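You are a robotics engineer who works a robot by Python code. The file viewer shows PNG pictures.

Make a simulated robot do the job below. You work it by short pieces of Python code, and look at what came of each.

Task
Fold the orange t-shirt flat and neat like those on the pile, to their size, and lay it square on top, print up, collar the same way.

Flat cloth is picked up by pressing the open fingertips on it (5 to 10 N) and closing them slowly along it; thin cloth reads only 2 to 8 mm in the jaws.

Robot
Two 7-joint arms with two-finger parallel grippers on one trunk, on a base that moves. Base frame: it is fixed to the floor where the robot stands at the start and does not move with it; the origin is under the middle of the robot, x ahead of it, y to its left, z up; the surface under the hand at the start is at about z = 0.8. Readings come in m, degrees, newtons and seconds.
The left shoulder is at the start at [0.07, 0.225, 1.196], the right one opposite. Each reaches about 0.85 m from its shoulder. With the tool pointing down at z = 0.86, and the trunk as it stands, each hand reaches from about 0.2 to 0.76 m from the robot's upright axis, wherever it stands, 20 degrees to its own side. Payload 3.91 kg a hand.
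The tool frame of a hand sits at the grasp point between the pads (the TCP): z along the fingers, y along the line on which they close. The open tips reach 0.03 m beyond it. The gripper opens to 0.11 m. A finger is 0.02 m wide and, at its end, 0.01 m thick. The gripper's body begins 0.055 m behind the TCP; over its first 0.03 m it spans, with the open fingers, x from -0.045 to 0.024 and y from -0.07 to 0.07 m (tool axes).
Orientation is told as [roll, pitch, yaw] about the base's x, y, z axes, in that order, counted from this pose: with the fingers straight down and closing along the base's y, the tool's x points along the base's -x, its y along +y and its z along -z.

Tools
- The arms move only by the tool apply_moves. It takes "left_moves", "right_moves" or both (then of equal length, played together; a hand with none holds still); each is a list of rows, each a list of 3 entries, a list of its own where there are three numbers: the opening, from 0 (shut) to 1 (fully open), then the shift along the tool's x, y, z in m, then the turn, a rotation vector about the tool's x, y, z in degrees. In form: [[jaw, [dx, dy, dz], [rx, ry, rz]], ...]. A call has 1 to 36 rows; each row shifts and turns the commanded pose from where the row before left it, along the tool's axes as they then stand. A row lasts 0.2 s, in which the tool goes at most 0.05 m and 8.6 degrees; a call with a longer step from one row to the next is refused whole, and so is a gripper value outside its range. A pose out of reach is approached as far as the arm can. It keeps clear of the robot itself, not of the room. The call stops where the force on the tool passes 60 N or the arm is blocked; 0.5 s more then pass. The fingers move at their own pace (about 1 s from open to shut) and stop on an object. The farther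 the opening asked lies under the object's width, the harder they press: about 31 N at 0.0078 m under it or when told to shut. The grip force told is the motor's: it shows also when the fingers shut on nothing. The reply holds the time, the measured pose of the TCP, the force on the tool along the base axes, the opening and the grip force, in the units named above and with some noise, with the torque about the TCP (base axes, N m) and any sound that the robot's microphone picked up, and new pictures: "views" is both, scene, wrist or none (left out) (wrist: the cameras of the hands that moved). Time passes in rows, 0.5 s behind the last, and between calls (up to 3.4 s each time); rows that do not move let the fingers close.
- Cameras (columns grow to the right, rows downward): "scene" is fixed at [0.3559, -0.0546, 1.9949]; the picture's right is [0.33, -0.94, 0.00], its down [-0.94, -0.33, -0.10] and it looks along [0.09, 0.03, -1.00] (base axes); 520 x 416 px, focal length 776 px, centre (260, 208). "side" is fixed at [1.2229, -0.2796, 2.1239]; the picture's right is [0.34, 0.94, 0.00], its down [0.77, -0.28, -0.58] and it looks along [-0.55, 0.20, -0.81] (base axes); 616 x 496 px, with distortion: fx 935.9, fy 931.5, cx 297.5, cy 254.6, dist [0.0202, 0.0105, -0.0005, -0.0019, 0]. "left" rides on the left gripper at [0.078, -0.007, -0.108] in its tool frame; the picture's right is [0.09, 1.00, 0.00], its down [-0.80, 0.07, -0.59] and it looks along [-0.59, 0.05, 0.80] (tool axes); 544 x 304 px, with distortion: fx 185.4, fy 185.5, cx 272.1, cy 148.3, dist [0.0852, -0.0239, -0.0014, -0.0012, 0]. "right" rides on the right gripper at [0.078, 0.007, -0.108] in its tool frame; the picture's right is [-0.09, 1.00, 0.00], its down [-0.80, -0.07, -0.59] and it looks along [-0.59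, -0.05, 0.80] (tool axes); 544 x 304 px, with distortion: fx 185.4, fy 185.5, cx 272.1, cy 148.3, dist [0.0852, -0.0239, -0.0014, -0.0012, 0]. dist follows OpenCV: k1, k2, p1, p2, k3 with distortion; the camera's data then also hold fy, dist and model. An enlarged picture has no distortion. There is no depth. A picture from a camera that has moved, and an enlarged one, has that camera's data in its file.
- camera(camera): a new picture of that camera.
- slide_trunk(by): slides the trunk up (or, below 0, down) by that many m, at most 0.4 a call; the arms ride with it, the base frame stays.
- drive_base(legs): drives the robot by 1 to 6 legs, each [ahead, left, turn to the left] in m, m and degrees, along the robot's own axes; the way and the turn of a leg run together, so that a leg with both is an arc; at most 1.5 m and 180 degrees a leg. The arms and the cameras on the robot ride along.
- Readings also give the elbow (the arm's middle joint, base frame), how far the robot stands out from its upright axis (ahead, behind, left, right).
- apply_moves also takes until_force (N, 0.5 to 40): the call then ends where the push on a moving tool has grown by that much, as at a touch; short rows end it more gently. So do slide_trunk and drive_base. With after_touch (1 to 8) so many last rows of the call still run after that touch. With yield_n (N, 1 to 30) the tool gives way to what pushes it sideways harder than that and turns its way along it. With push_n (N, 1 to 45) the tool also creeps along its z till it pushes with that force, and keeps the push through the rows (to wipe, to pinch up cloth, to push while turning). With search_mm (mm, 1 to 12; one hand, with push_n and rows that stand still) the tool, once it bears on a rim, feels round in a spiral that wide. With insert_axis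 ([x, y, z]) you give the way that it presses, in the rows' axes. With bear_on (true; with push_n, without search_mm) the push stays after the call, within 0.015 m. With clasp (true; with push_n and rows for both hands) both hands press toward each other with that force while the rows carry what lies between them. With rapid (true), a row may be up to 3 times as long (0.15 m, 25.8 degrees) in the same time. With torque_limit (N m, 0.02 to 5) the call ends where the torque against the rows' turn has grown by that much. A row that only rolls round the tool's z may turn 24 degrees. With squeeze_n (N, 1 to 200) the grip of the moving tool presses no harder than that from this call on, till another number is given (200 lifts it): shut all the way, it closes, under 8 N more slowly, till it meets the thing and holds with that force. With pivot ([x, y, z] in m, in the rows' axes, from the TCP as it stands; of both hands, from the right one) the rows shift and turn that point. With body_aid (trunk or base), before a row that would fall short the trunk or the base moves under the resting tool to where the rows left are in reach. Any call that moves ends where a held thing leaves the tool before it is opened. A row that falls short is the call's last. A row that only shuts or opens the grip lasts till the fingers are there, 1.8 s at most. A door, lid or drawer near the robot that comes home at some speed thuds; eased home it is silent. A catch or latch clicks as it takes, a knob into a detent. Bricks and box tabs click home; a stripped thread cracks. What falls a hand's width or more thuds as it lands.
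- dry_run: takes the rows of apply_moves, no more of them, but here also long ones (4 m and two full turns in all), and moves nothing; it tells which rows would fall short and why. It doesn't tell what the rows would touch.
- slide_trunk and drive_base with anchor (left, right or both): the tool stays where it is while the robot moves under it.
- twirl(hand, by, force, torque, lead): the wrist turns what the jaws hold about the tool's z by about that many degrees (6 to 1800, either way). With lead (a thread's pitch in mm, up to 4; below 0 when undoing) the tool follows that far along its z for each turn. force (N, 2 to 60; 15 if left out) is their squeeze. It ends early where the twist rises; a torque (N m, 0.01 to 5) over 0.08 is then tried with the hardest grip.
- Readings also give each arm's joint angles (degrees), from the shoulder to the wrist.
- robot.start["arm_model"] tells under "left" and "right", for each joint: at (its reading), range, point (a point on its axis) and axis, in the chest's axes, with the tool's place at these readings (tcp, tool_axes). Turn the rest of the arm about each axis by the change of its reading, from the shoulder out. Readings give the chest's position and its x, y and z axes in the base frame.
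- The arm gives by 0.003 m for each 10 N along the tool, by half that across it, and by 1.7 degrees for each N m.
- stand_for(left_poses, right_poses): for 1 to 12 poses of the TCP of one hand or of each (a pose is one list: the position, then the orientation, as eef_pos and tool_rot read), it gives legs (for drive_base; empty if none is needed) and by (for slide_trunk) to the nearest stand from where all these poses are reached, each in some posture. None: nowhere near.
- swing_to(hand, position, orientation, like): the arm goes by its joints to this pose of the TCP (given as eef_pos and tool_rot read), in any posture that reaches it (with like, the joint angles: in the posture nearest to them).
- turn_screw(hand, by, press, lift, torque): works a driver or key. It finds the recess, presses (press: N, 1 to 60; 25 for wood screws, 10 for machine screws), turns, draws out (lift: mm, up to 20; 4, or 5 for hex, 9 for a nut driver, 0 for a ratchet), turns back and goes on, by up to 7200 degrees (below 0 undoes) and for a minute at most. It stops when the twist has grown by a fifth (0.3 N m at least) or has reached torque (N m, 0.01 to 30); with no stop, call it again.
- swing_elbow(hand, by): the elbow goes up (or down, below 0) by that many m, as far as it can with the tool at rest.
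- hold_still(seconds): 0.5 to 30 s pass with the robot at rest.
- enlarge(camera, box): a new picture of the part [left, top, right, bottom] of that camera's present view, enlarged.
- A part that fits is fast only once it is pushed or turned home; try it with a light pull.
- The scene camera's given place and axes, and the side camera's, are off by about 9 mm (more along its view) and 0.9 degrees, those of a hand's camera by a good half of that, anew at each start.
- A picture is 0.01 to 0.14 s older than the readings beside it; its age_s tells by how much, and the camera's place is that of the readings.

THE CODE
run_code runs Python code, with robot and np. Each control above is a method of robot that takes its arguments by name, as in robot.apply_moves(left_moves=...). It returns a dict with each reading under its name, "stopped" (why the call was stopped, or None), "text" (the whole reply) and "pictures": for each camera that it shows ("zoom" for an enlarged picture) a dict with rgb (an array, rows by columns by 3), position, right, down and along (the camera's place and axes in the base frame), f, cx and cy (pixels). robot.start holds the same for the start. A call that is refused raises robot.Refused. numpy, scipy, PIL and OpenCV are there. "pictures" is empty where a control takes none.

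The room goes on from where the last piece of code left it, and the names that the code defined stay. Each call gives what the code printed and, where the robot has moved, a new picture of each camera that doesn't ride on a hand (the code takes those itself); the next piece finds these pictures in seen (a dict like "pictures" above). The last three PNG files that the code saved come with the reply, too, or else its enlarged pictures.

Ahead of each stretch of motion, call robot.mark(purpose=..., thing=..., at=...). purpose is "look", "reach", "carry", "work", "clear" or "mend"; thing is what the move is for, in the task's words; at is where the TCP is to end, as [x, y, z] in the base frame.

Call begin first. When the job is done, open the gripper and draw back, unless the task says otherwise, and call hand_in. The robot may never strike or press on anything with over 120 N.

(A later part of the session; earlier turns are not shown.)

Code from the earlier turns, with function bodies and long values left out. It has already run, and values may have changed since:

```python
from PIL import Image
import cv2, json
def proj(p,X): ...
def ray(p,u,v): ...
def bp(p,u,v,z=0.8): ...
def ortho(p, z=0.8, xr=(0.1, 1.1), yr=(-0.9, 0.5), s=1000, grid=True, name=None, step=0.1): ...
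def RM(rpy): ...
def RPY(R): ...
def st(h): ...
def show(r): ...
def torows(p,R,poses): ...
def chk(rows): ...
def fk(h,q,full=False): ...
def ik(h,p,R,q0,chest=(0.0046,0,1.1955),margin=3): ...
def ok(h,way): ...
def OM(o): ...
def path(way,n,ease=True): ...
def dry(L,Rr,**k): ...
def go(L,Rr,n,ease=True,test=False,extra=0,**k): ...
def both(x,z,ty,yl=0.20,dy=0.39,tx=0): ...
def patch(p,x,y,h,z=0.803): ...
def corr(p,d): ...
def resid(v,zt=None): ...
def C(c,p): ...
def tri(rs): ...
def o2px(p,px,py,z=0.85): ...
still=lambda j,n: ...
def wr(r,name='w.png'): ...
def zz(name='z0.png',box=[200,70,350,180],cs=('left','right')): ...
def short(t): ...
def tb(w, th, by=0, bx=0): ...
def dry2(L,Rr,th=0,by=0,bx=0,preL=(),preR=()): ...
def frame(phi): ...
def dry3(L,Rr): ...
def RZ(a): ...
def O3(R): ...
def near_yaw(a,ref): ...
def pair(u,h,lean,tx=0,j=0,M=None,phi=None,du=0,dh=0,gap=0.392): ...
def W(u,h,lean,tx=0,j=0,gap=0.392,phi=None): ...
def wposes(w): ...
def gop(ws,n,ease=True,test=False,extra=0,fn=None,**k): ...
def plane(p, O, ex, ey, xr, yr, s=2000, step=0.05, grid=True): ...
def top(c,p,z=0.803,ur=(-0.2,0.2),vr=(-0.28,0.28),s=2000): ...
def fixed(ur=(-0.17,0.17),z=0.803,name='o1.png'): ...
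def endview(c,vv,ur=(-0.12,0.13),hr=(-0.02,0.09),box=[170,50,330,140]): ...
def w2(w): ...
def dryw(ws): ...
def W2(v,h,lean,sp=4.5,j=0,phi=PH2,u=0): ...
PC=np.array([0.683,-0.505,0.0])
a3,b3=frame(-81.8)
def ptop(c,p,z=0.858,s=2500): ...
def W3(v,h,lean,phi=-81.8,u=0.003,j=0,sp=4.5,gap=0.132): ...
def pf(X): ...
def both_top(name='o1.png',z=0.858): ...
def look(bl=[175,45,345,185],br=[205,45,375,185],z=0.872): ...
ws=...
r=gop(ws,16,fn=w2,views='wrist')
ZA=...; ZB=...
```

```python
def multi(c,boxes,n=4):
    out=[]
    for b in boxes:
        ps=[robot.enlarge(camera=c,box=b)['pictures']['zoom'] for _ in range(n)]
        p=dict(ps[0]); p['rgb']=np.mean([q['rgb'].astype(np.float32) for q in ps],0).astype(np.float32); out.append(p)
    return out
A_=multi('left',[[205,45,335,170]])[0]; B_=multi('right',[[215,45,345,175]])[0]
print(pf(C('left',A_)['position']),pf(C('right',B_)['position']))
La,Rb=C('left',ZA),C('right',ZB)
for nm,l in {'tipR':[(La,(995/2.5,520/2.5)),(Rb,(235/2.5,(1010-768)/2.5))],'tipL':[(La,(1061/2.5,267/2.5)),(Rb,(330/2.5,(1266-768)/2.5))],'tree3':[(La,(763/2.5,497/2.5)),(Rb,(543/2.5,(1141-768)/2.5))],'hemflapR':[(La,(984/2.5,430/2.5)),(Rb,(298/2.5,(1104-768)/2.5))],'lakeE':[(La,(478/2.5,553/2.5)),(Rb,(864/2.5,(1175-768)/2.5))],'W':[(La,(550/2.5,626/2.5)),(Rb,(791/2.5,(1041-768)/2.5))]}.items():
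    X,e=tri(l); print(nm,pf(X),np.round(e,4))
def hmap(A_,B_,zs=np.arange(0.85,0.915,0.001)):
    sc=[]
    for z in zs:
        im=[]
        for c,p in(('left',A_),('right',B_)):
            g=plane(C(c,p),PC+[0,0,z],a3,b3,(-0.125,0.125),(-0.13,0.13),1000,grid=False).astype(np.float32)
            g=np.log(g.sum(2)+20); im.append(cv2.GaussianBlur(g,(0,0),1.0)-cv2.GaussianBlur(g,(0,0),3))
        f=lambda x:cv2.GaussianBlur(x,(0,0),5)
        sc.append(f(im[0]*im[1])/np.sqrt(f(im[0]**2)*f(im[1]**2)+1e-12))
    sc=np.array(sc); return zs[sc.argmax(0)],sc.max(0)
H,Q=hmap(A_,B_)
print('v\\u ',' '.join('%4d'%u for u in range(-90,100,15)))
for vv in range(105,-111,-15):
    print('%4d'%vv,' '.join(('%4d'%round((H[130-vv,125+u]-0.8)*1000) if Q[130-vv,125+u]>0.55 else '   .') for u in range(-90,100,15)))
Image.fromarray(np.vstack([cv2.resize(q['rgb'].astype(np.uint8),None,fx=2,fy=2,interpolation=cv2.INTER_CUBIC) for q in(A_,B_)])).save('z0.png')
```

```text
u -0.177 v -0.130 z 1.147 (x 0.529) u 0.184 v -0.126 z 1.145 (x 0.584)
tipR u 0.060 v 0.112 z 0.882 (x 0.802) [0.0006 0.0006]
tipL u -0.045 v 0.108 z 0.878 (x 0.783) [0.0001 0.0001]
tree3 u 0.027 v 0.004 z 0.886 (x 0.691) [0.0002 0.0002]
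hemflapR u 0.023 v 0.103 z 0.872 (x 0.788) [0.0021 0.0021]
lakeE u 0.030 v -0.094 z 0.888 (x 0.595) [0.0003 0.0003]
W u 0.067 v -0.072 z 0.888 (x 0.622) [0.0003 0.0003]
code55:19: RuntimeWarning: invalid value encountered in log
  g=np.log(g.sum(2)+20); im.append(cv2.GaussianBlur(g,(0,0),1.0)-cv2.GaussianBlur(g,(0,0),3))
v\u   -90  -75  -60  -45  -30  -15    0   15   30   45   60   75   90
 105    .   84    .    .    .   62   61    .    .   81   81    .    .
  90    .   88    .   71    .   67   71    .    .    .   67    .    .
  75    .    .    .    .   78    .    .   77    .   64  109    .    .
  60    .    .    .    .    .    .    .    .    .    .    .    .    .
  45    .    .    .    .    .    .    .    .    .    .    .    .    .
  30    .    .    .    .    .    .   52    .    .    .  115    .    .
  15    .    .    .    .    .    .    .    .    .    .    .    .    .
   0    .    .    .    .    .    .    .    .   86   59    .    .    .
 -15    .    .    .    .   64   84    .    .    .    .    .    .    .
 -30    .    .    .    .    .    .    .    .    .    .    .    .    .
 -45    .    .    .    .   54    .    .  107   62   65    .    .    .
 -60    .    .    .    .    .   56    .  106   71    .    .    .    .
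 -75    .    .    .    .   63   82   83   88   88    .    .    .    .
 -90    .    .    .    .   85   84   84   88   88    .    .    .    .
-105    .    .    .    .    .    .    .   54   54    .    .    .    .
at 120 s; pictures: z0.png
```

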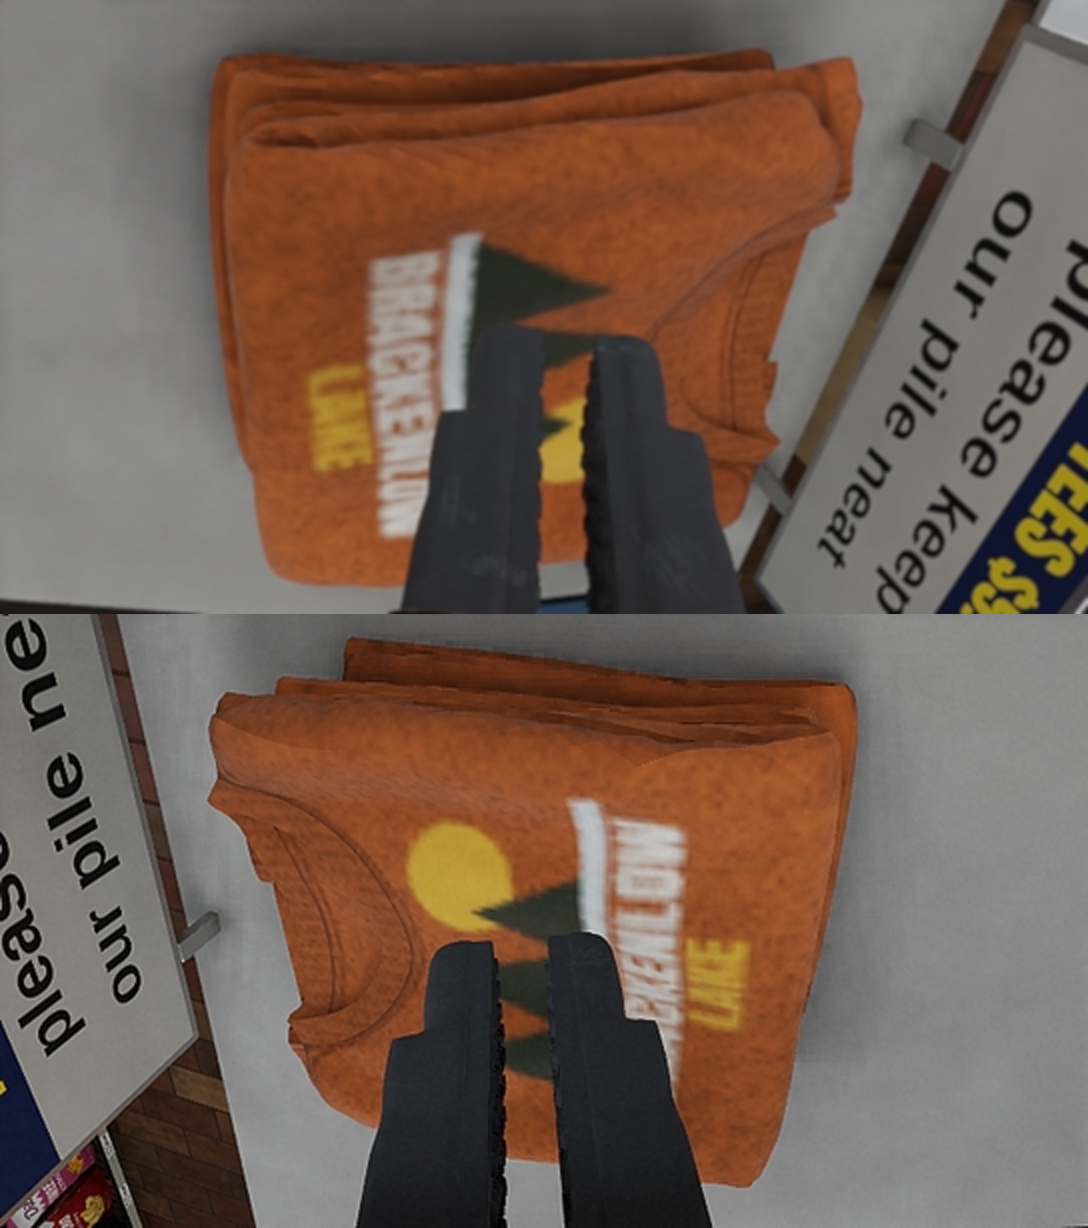

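```python
ws=[W3(-0.13,0.28,18,gap=0.24,sp=4,j=1.0)]
robot.mark(purpose='clear',thing='pile with the folded orange t-shirt',at=w2(ws[-1])[0][0])
r=gop(ws,7,fn=w2,views='wrist')
if r:
    wr(r); ZA,ZB=look([205,45,375,185],[170,45,340,185],z=0.876)
```

```text
{'left_moves': array([0.016, 0.86 ]), 'right_moves': array([0.016, 0.747])}
every row is in reach
t 121.5 stopped None
left [0.5284, -0.4061, 1.109] [18.1, -4.3, -83.0] F [0.3, 0.6, 0.3] w 0.11 g 0.1 q [131.3, 20.0, -111.8, 97.7, -71.6, 19.6, 85.0]
right [0.5626, -0.6491, 1.1089] [-18.0, -3.9, 99.5] F [1.9, 0.3, -0.6] w 0.11 g 0.2 q [129.2, 41.2, -114.0, 96.1, -73.5, 18.9, 46.7]
aim [ 0.5282 -0.407   1.1085] [ 0.563  -0.6487  1.1085]
at 122 s; pictures: scene, side, w.png, z0.png, o1.png
```

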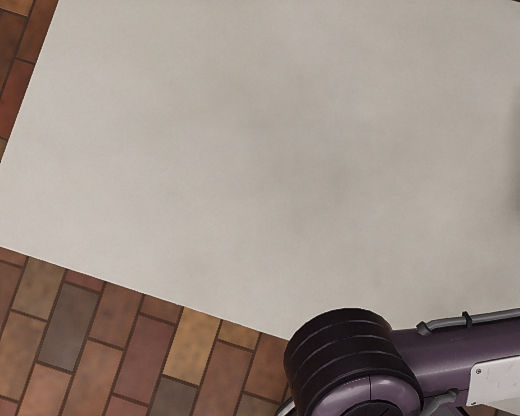

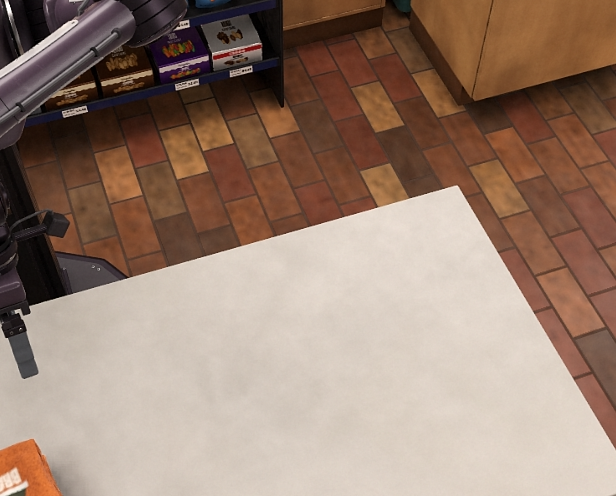

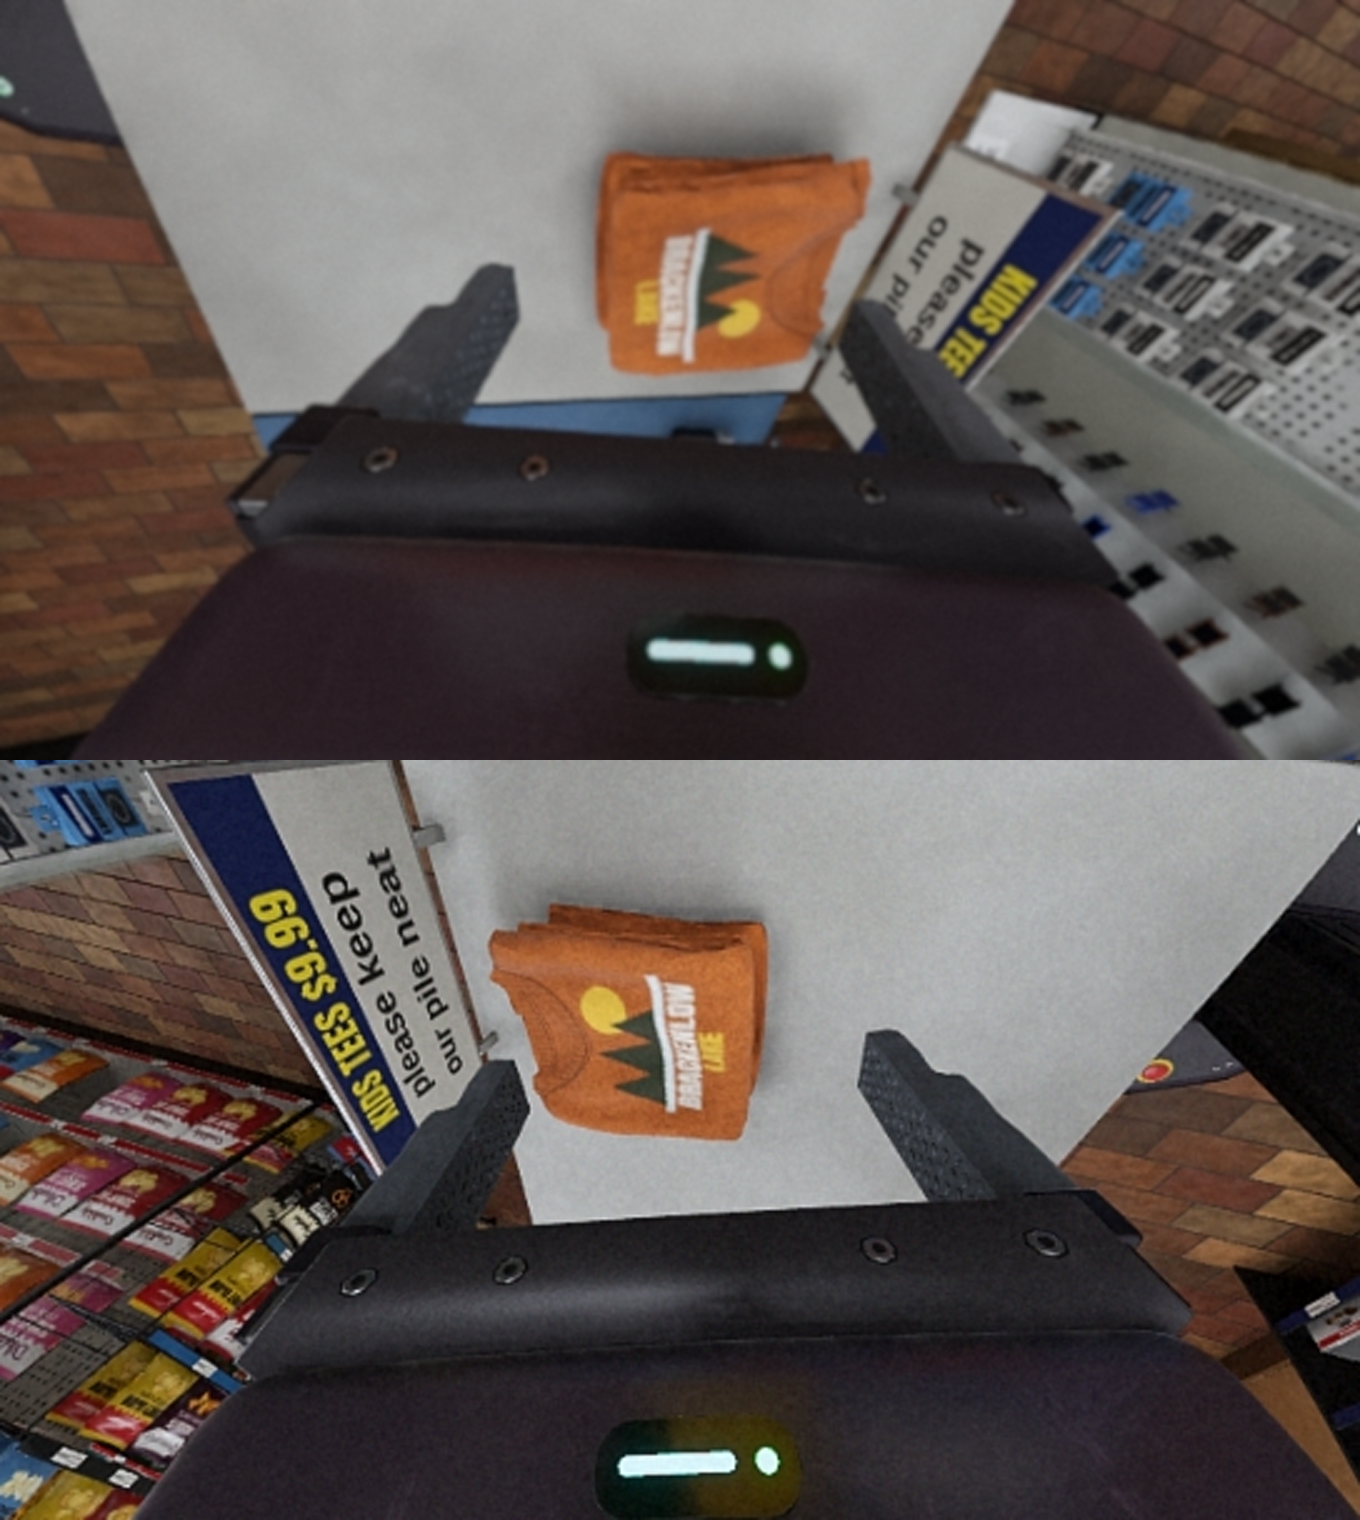

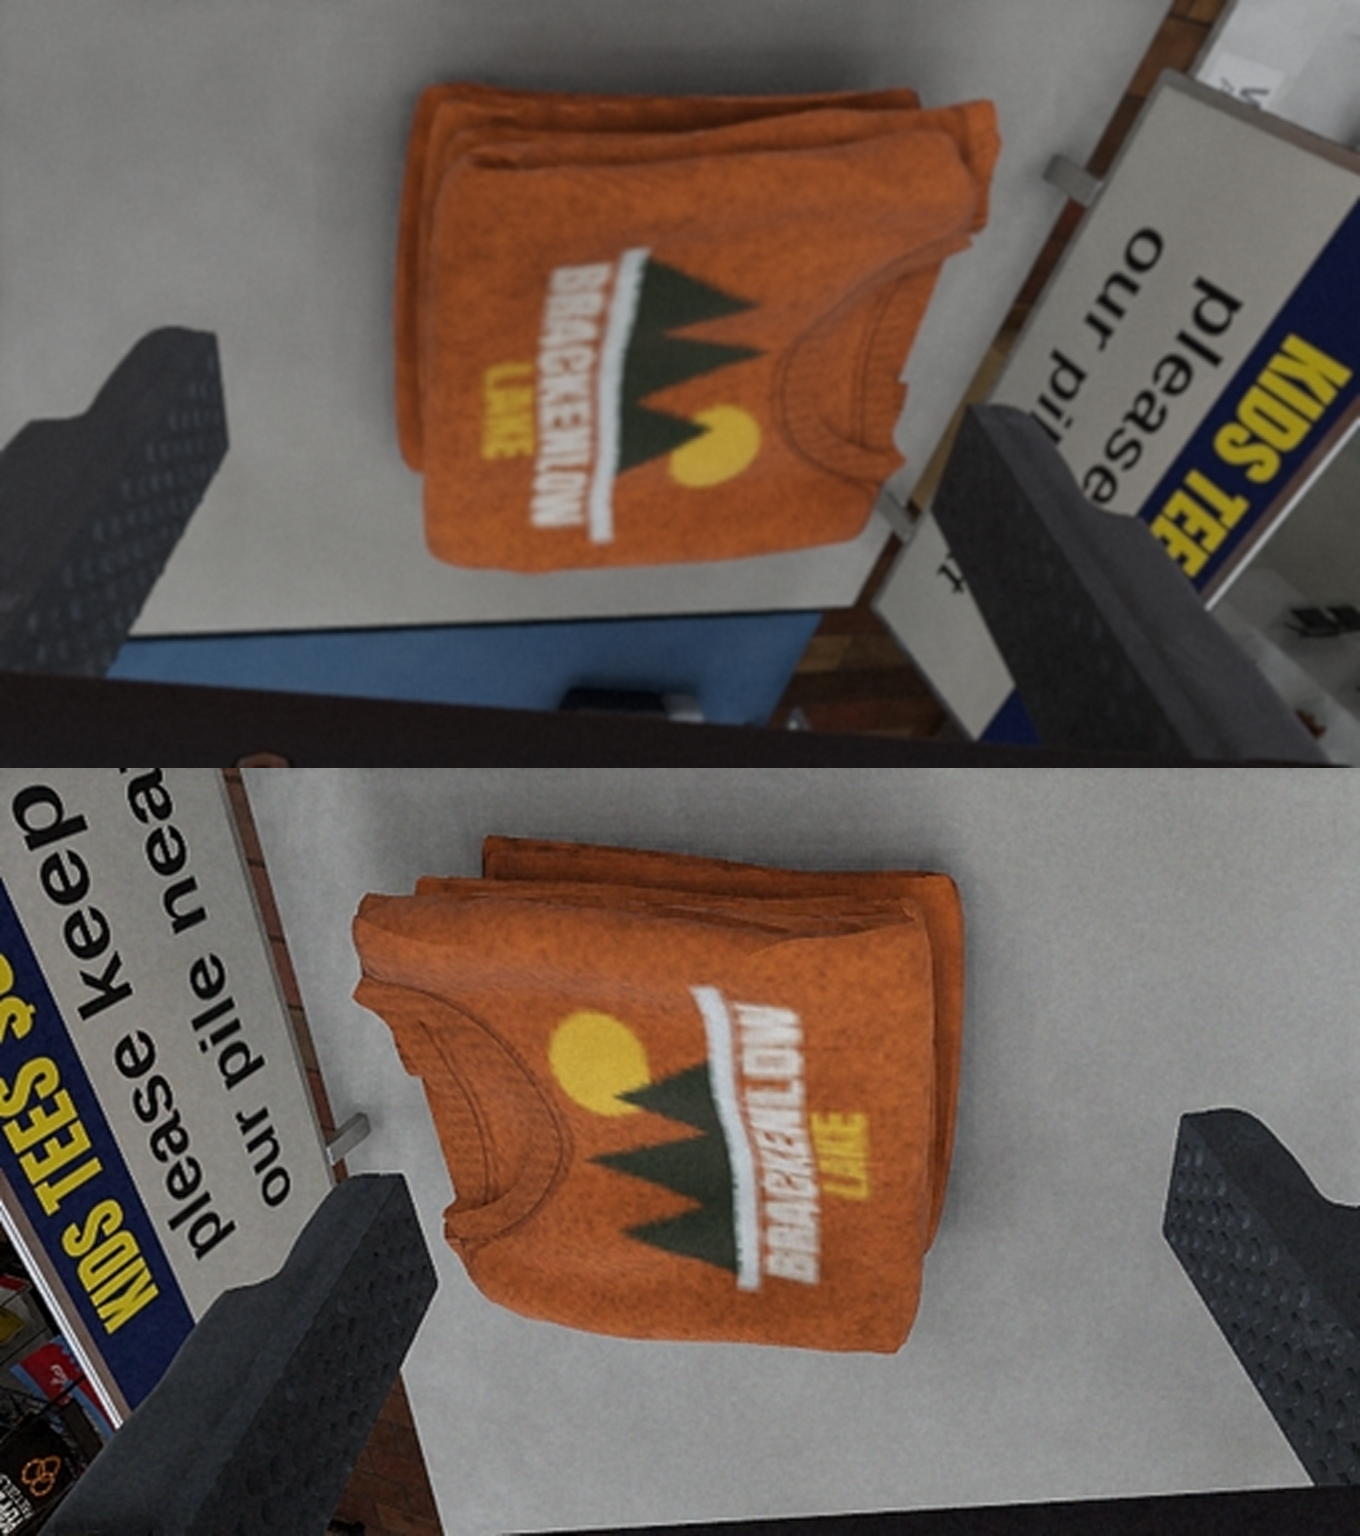

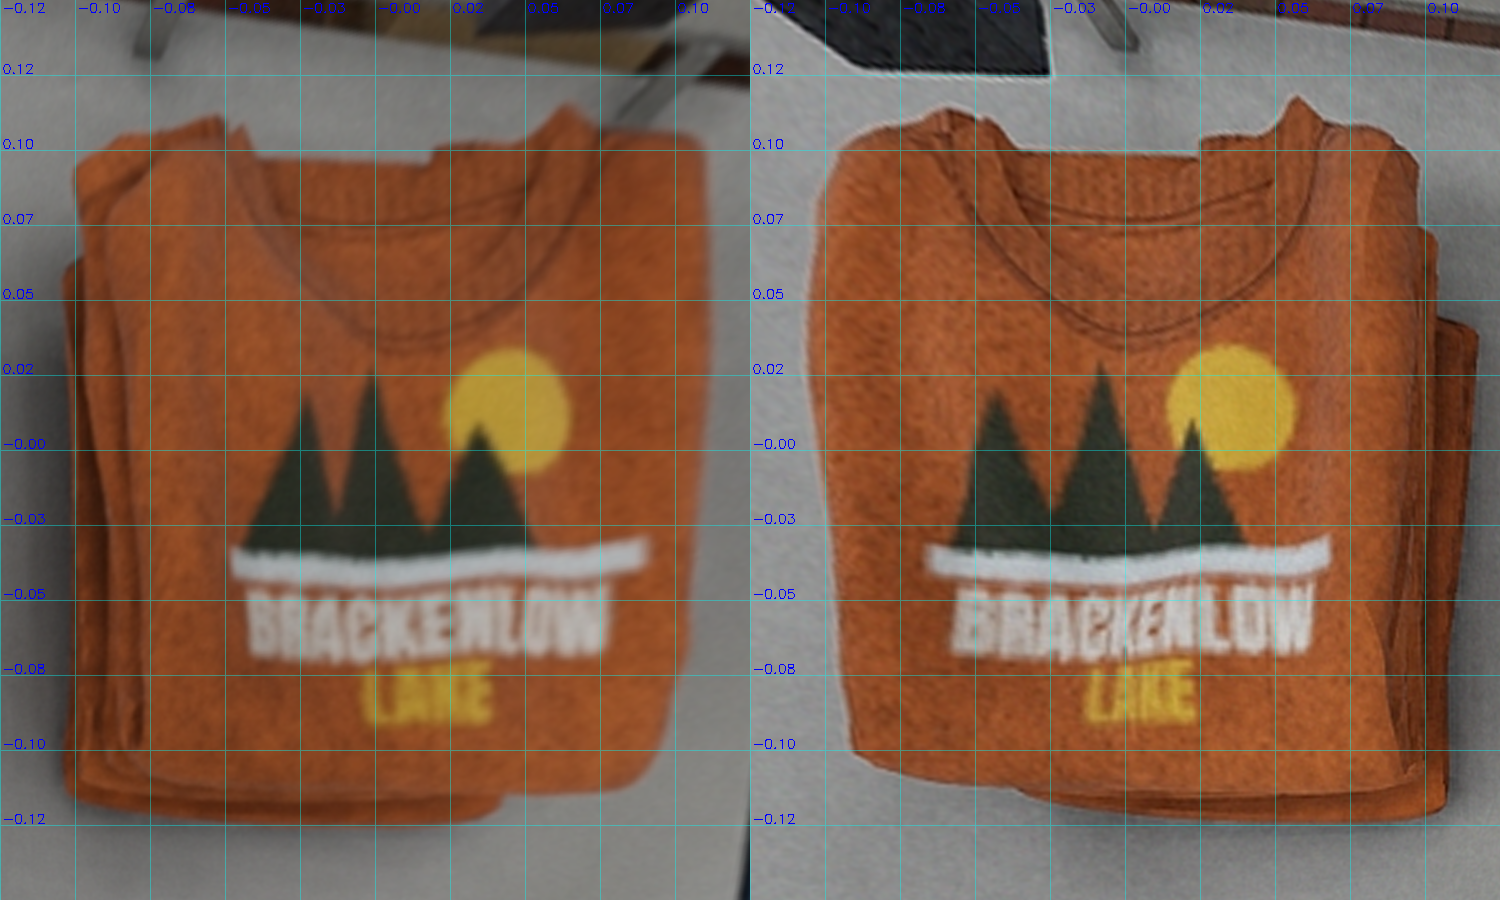

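```python
b0=ptop('right',ZB,0.876,3000)
r=robot.hold_still(seconds=3); show(r)
b=robot.enlarge(camera='right',box=[170,45,340,185])['pictures']['zoom']
Image.fromarray(np.hstack([b0,ptop('right',b,0.876,3000)])).save('o1.png')
```

```text
t 124.5 stopped None
left [0.5284, -0.4061, 1.1088] [18.1, -4.2, -83.0] F [0.4, 0.5, 0.3] w 0.11 g 0.1 q [131.3, 20.0, -111.9, 97.7, -71.6, 19.6, 85.0]
right [0.5625, -0.6488, 1.1087] [-18.0, -3.8, 99.5] F [1.8, 0.2, -0.5] w 0.11 g 0.1 q [129.2, 41.2, -114.0, 96.1, -73.5, 18.9, 46.7]
at 125 s; pictures: scene, side, o1.png
```

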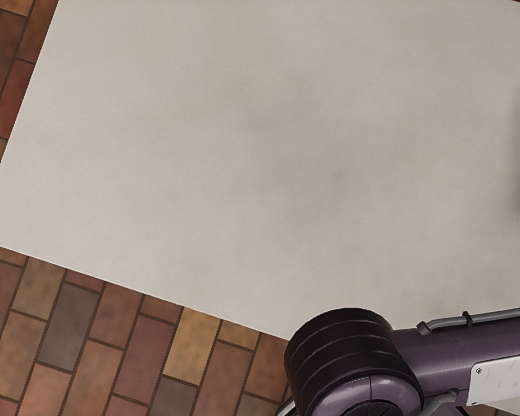

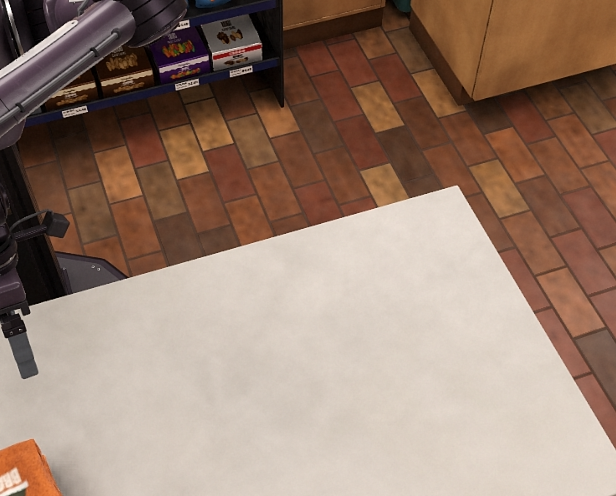

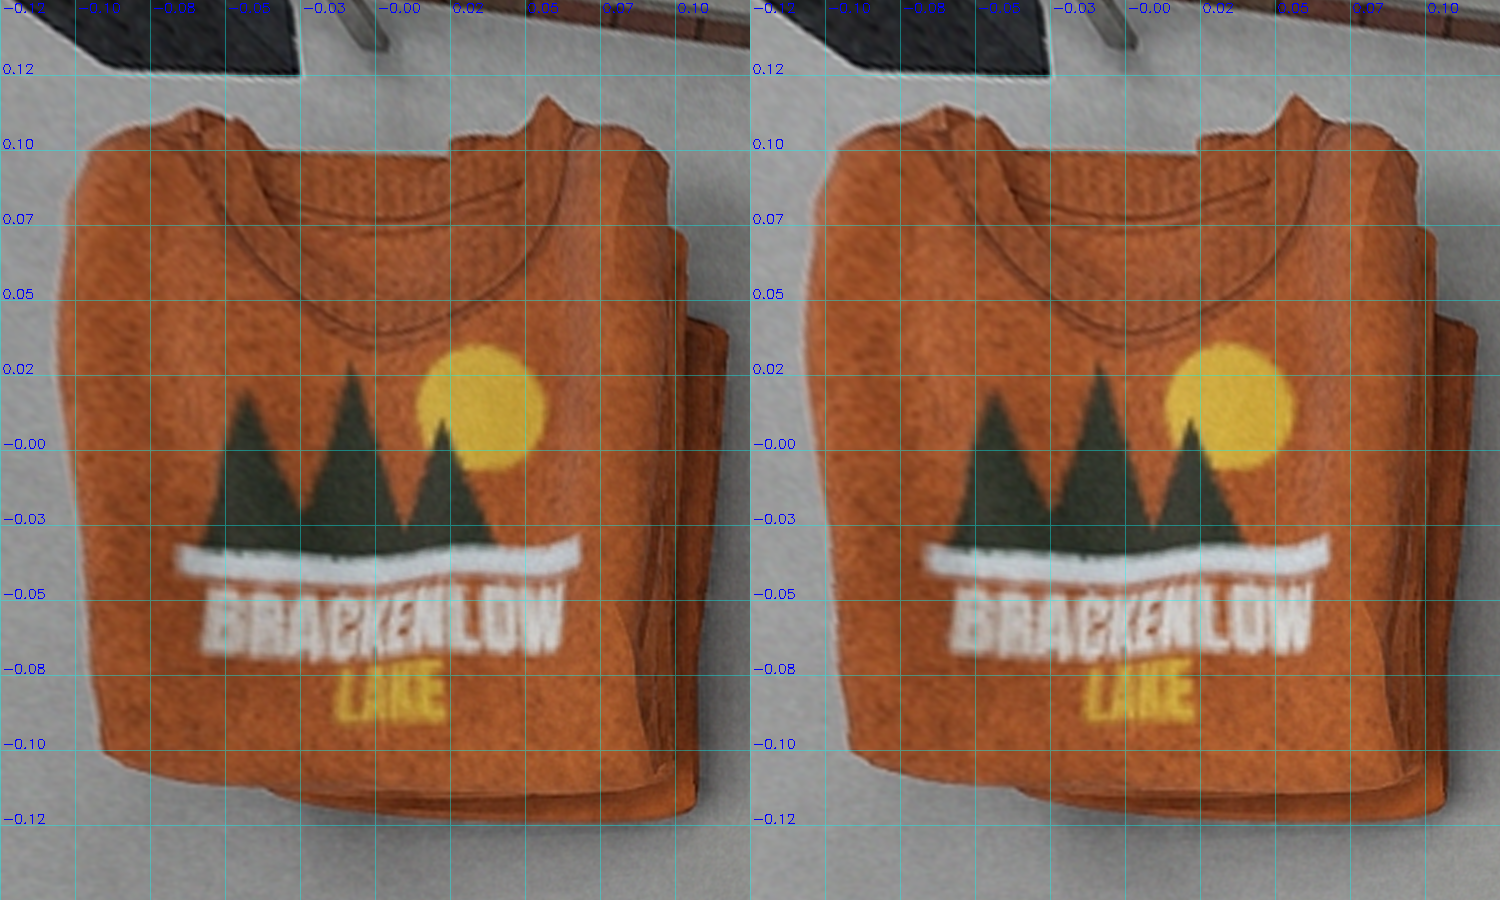

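Request:
hand_in()

```text
Handed in.
```

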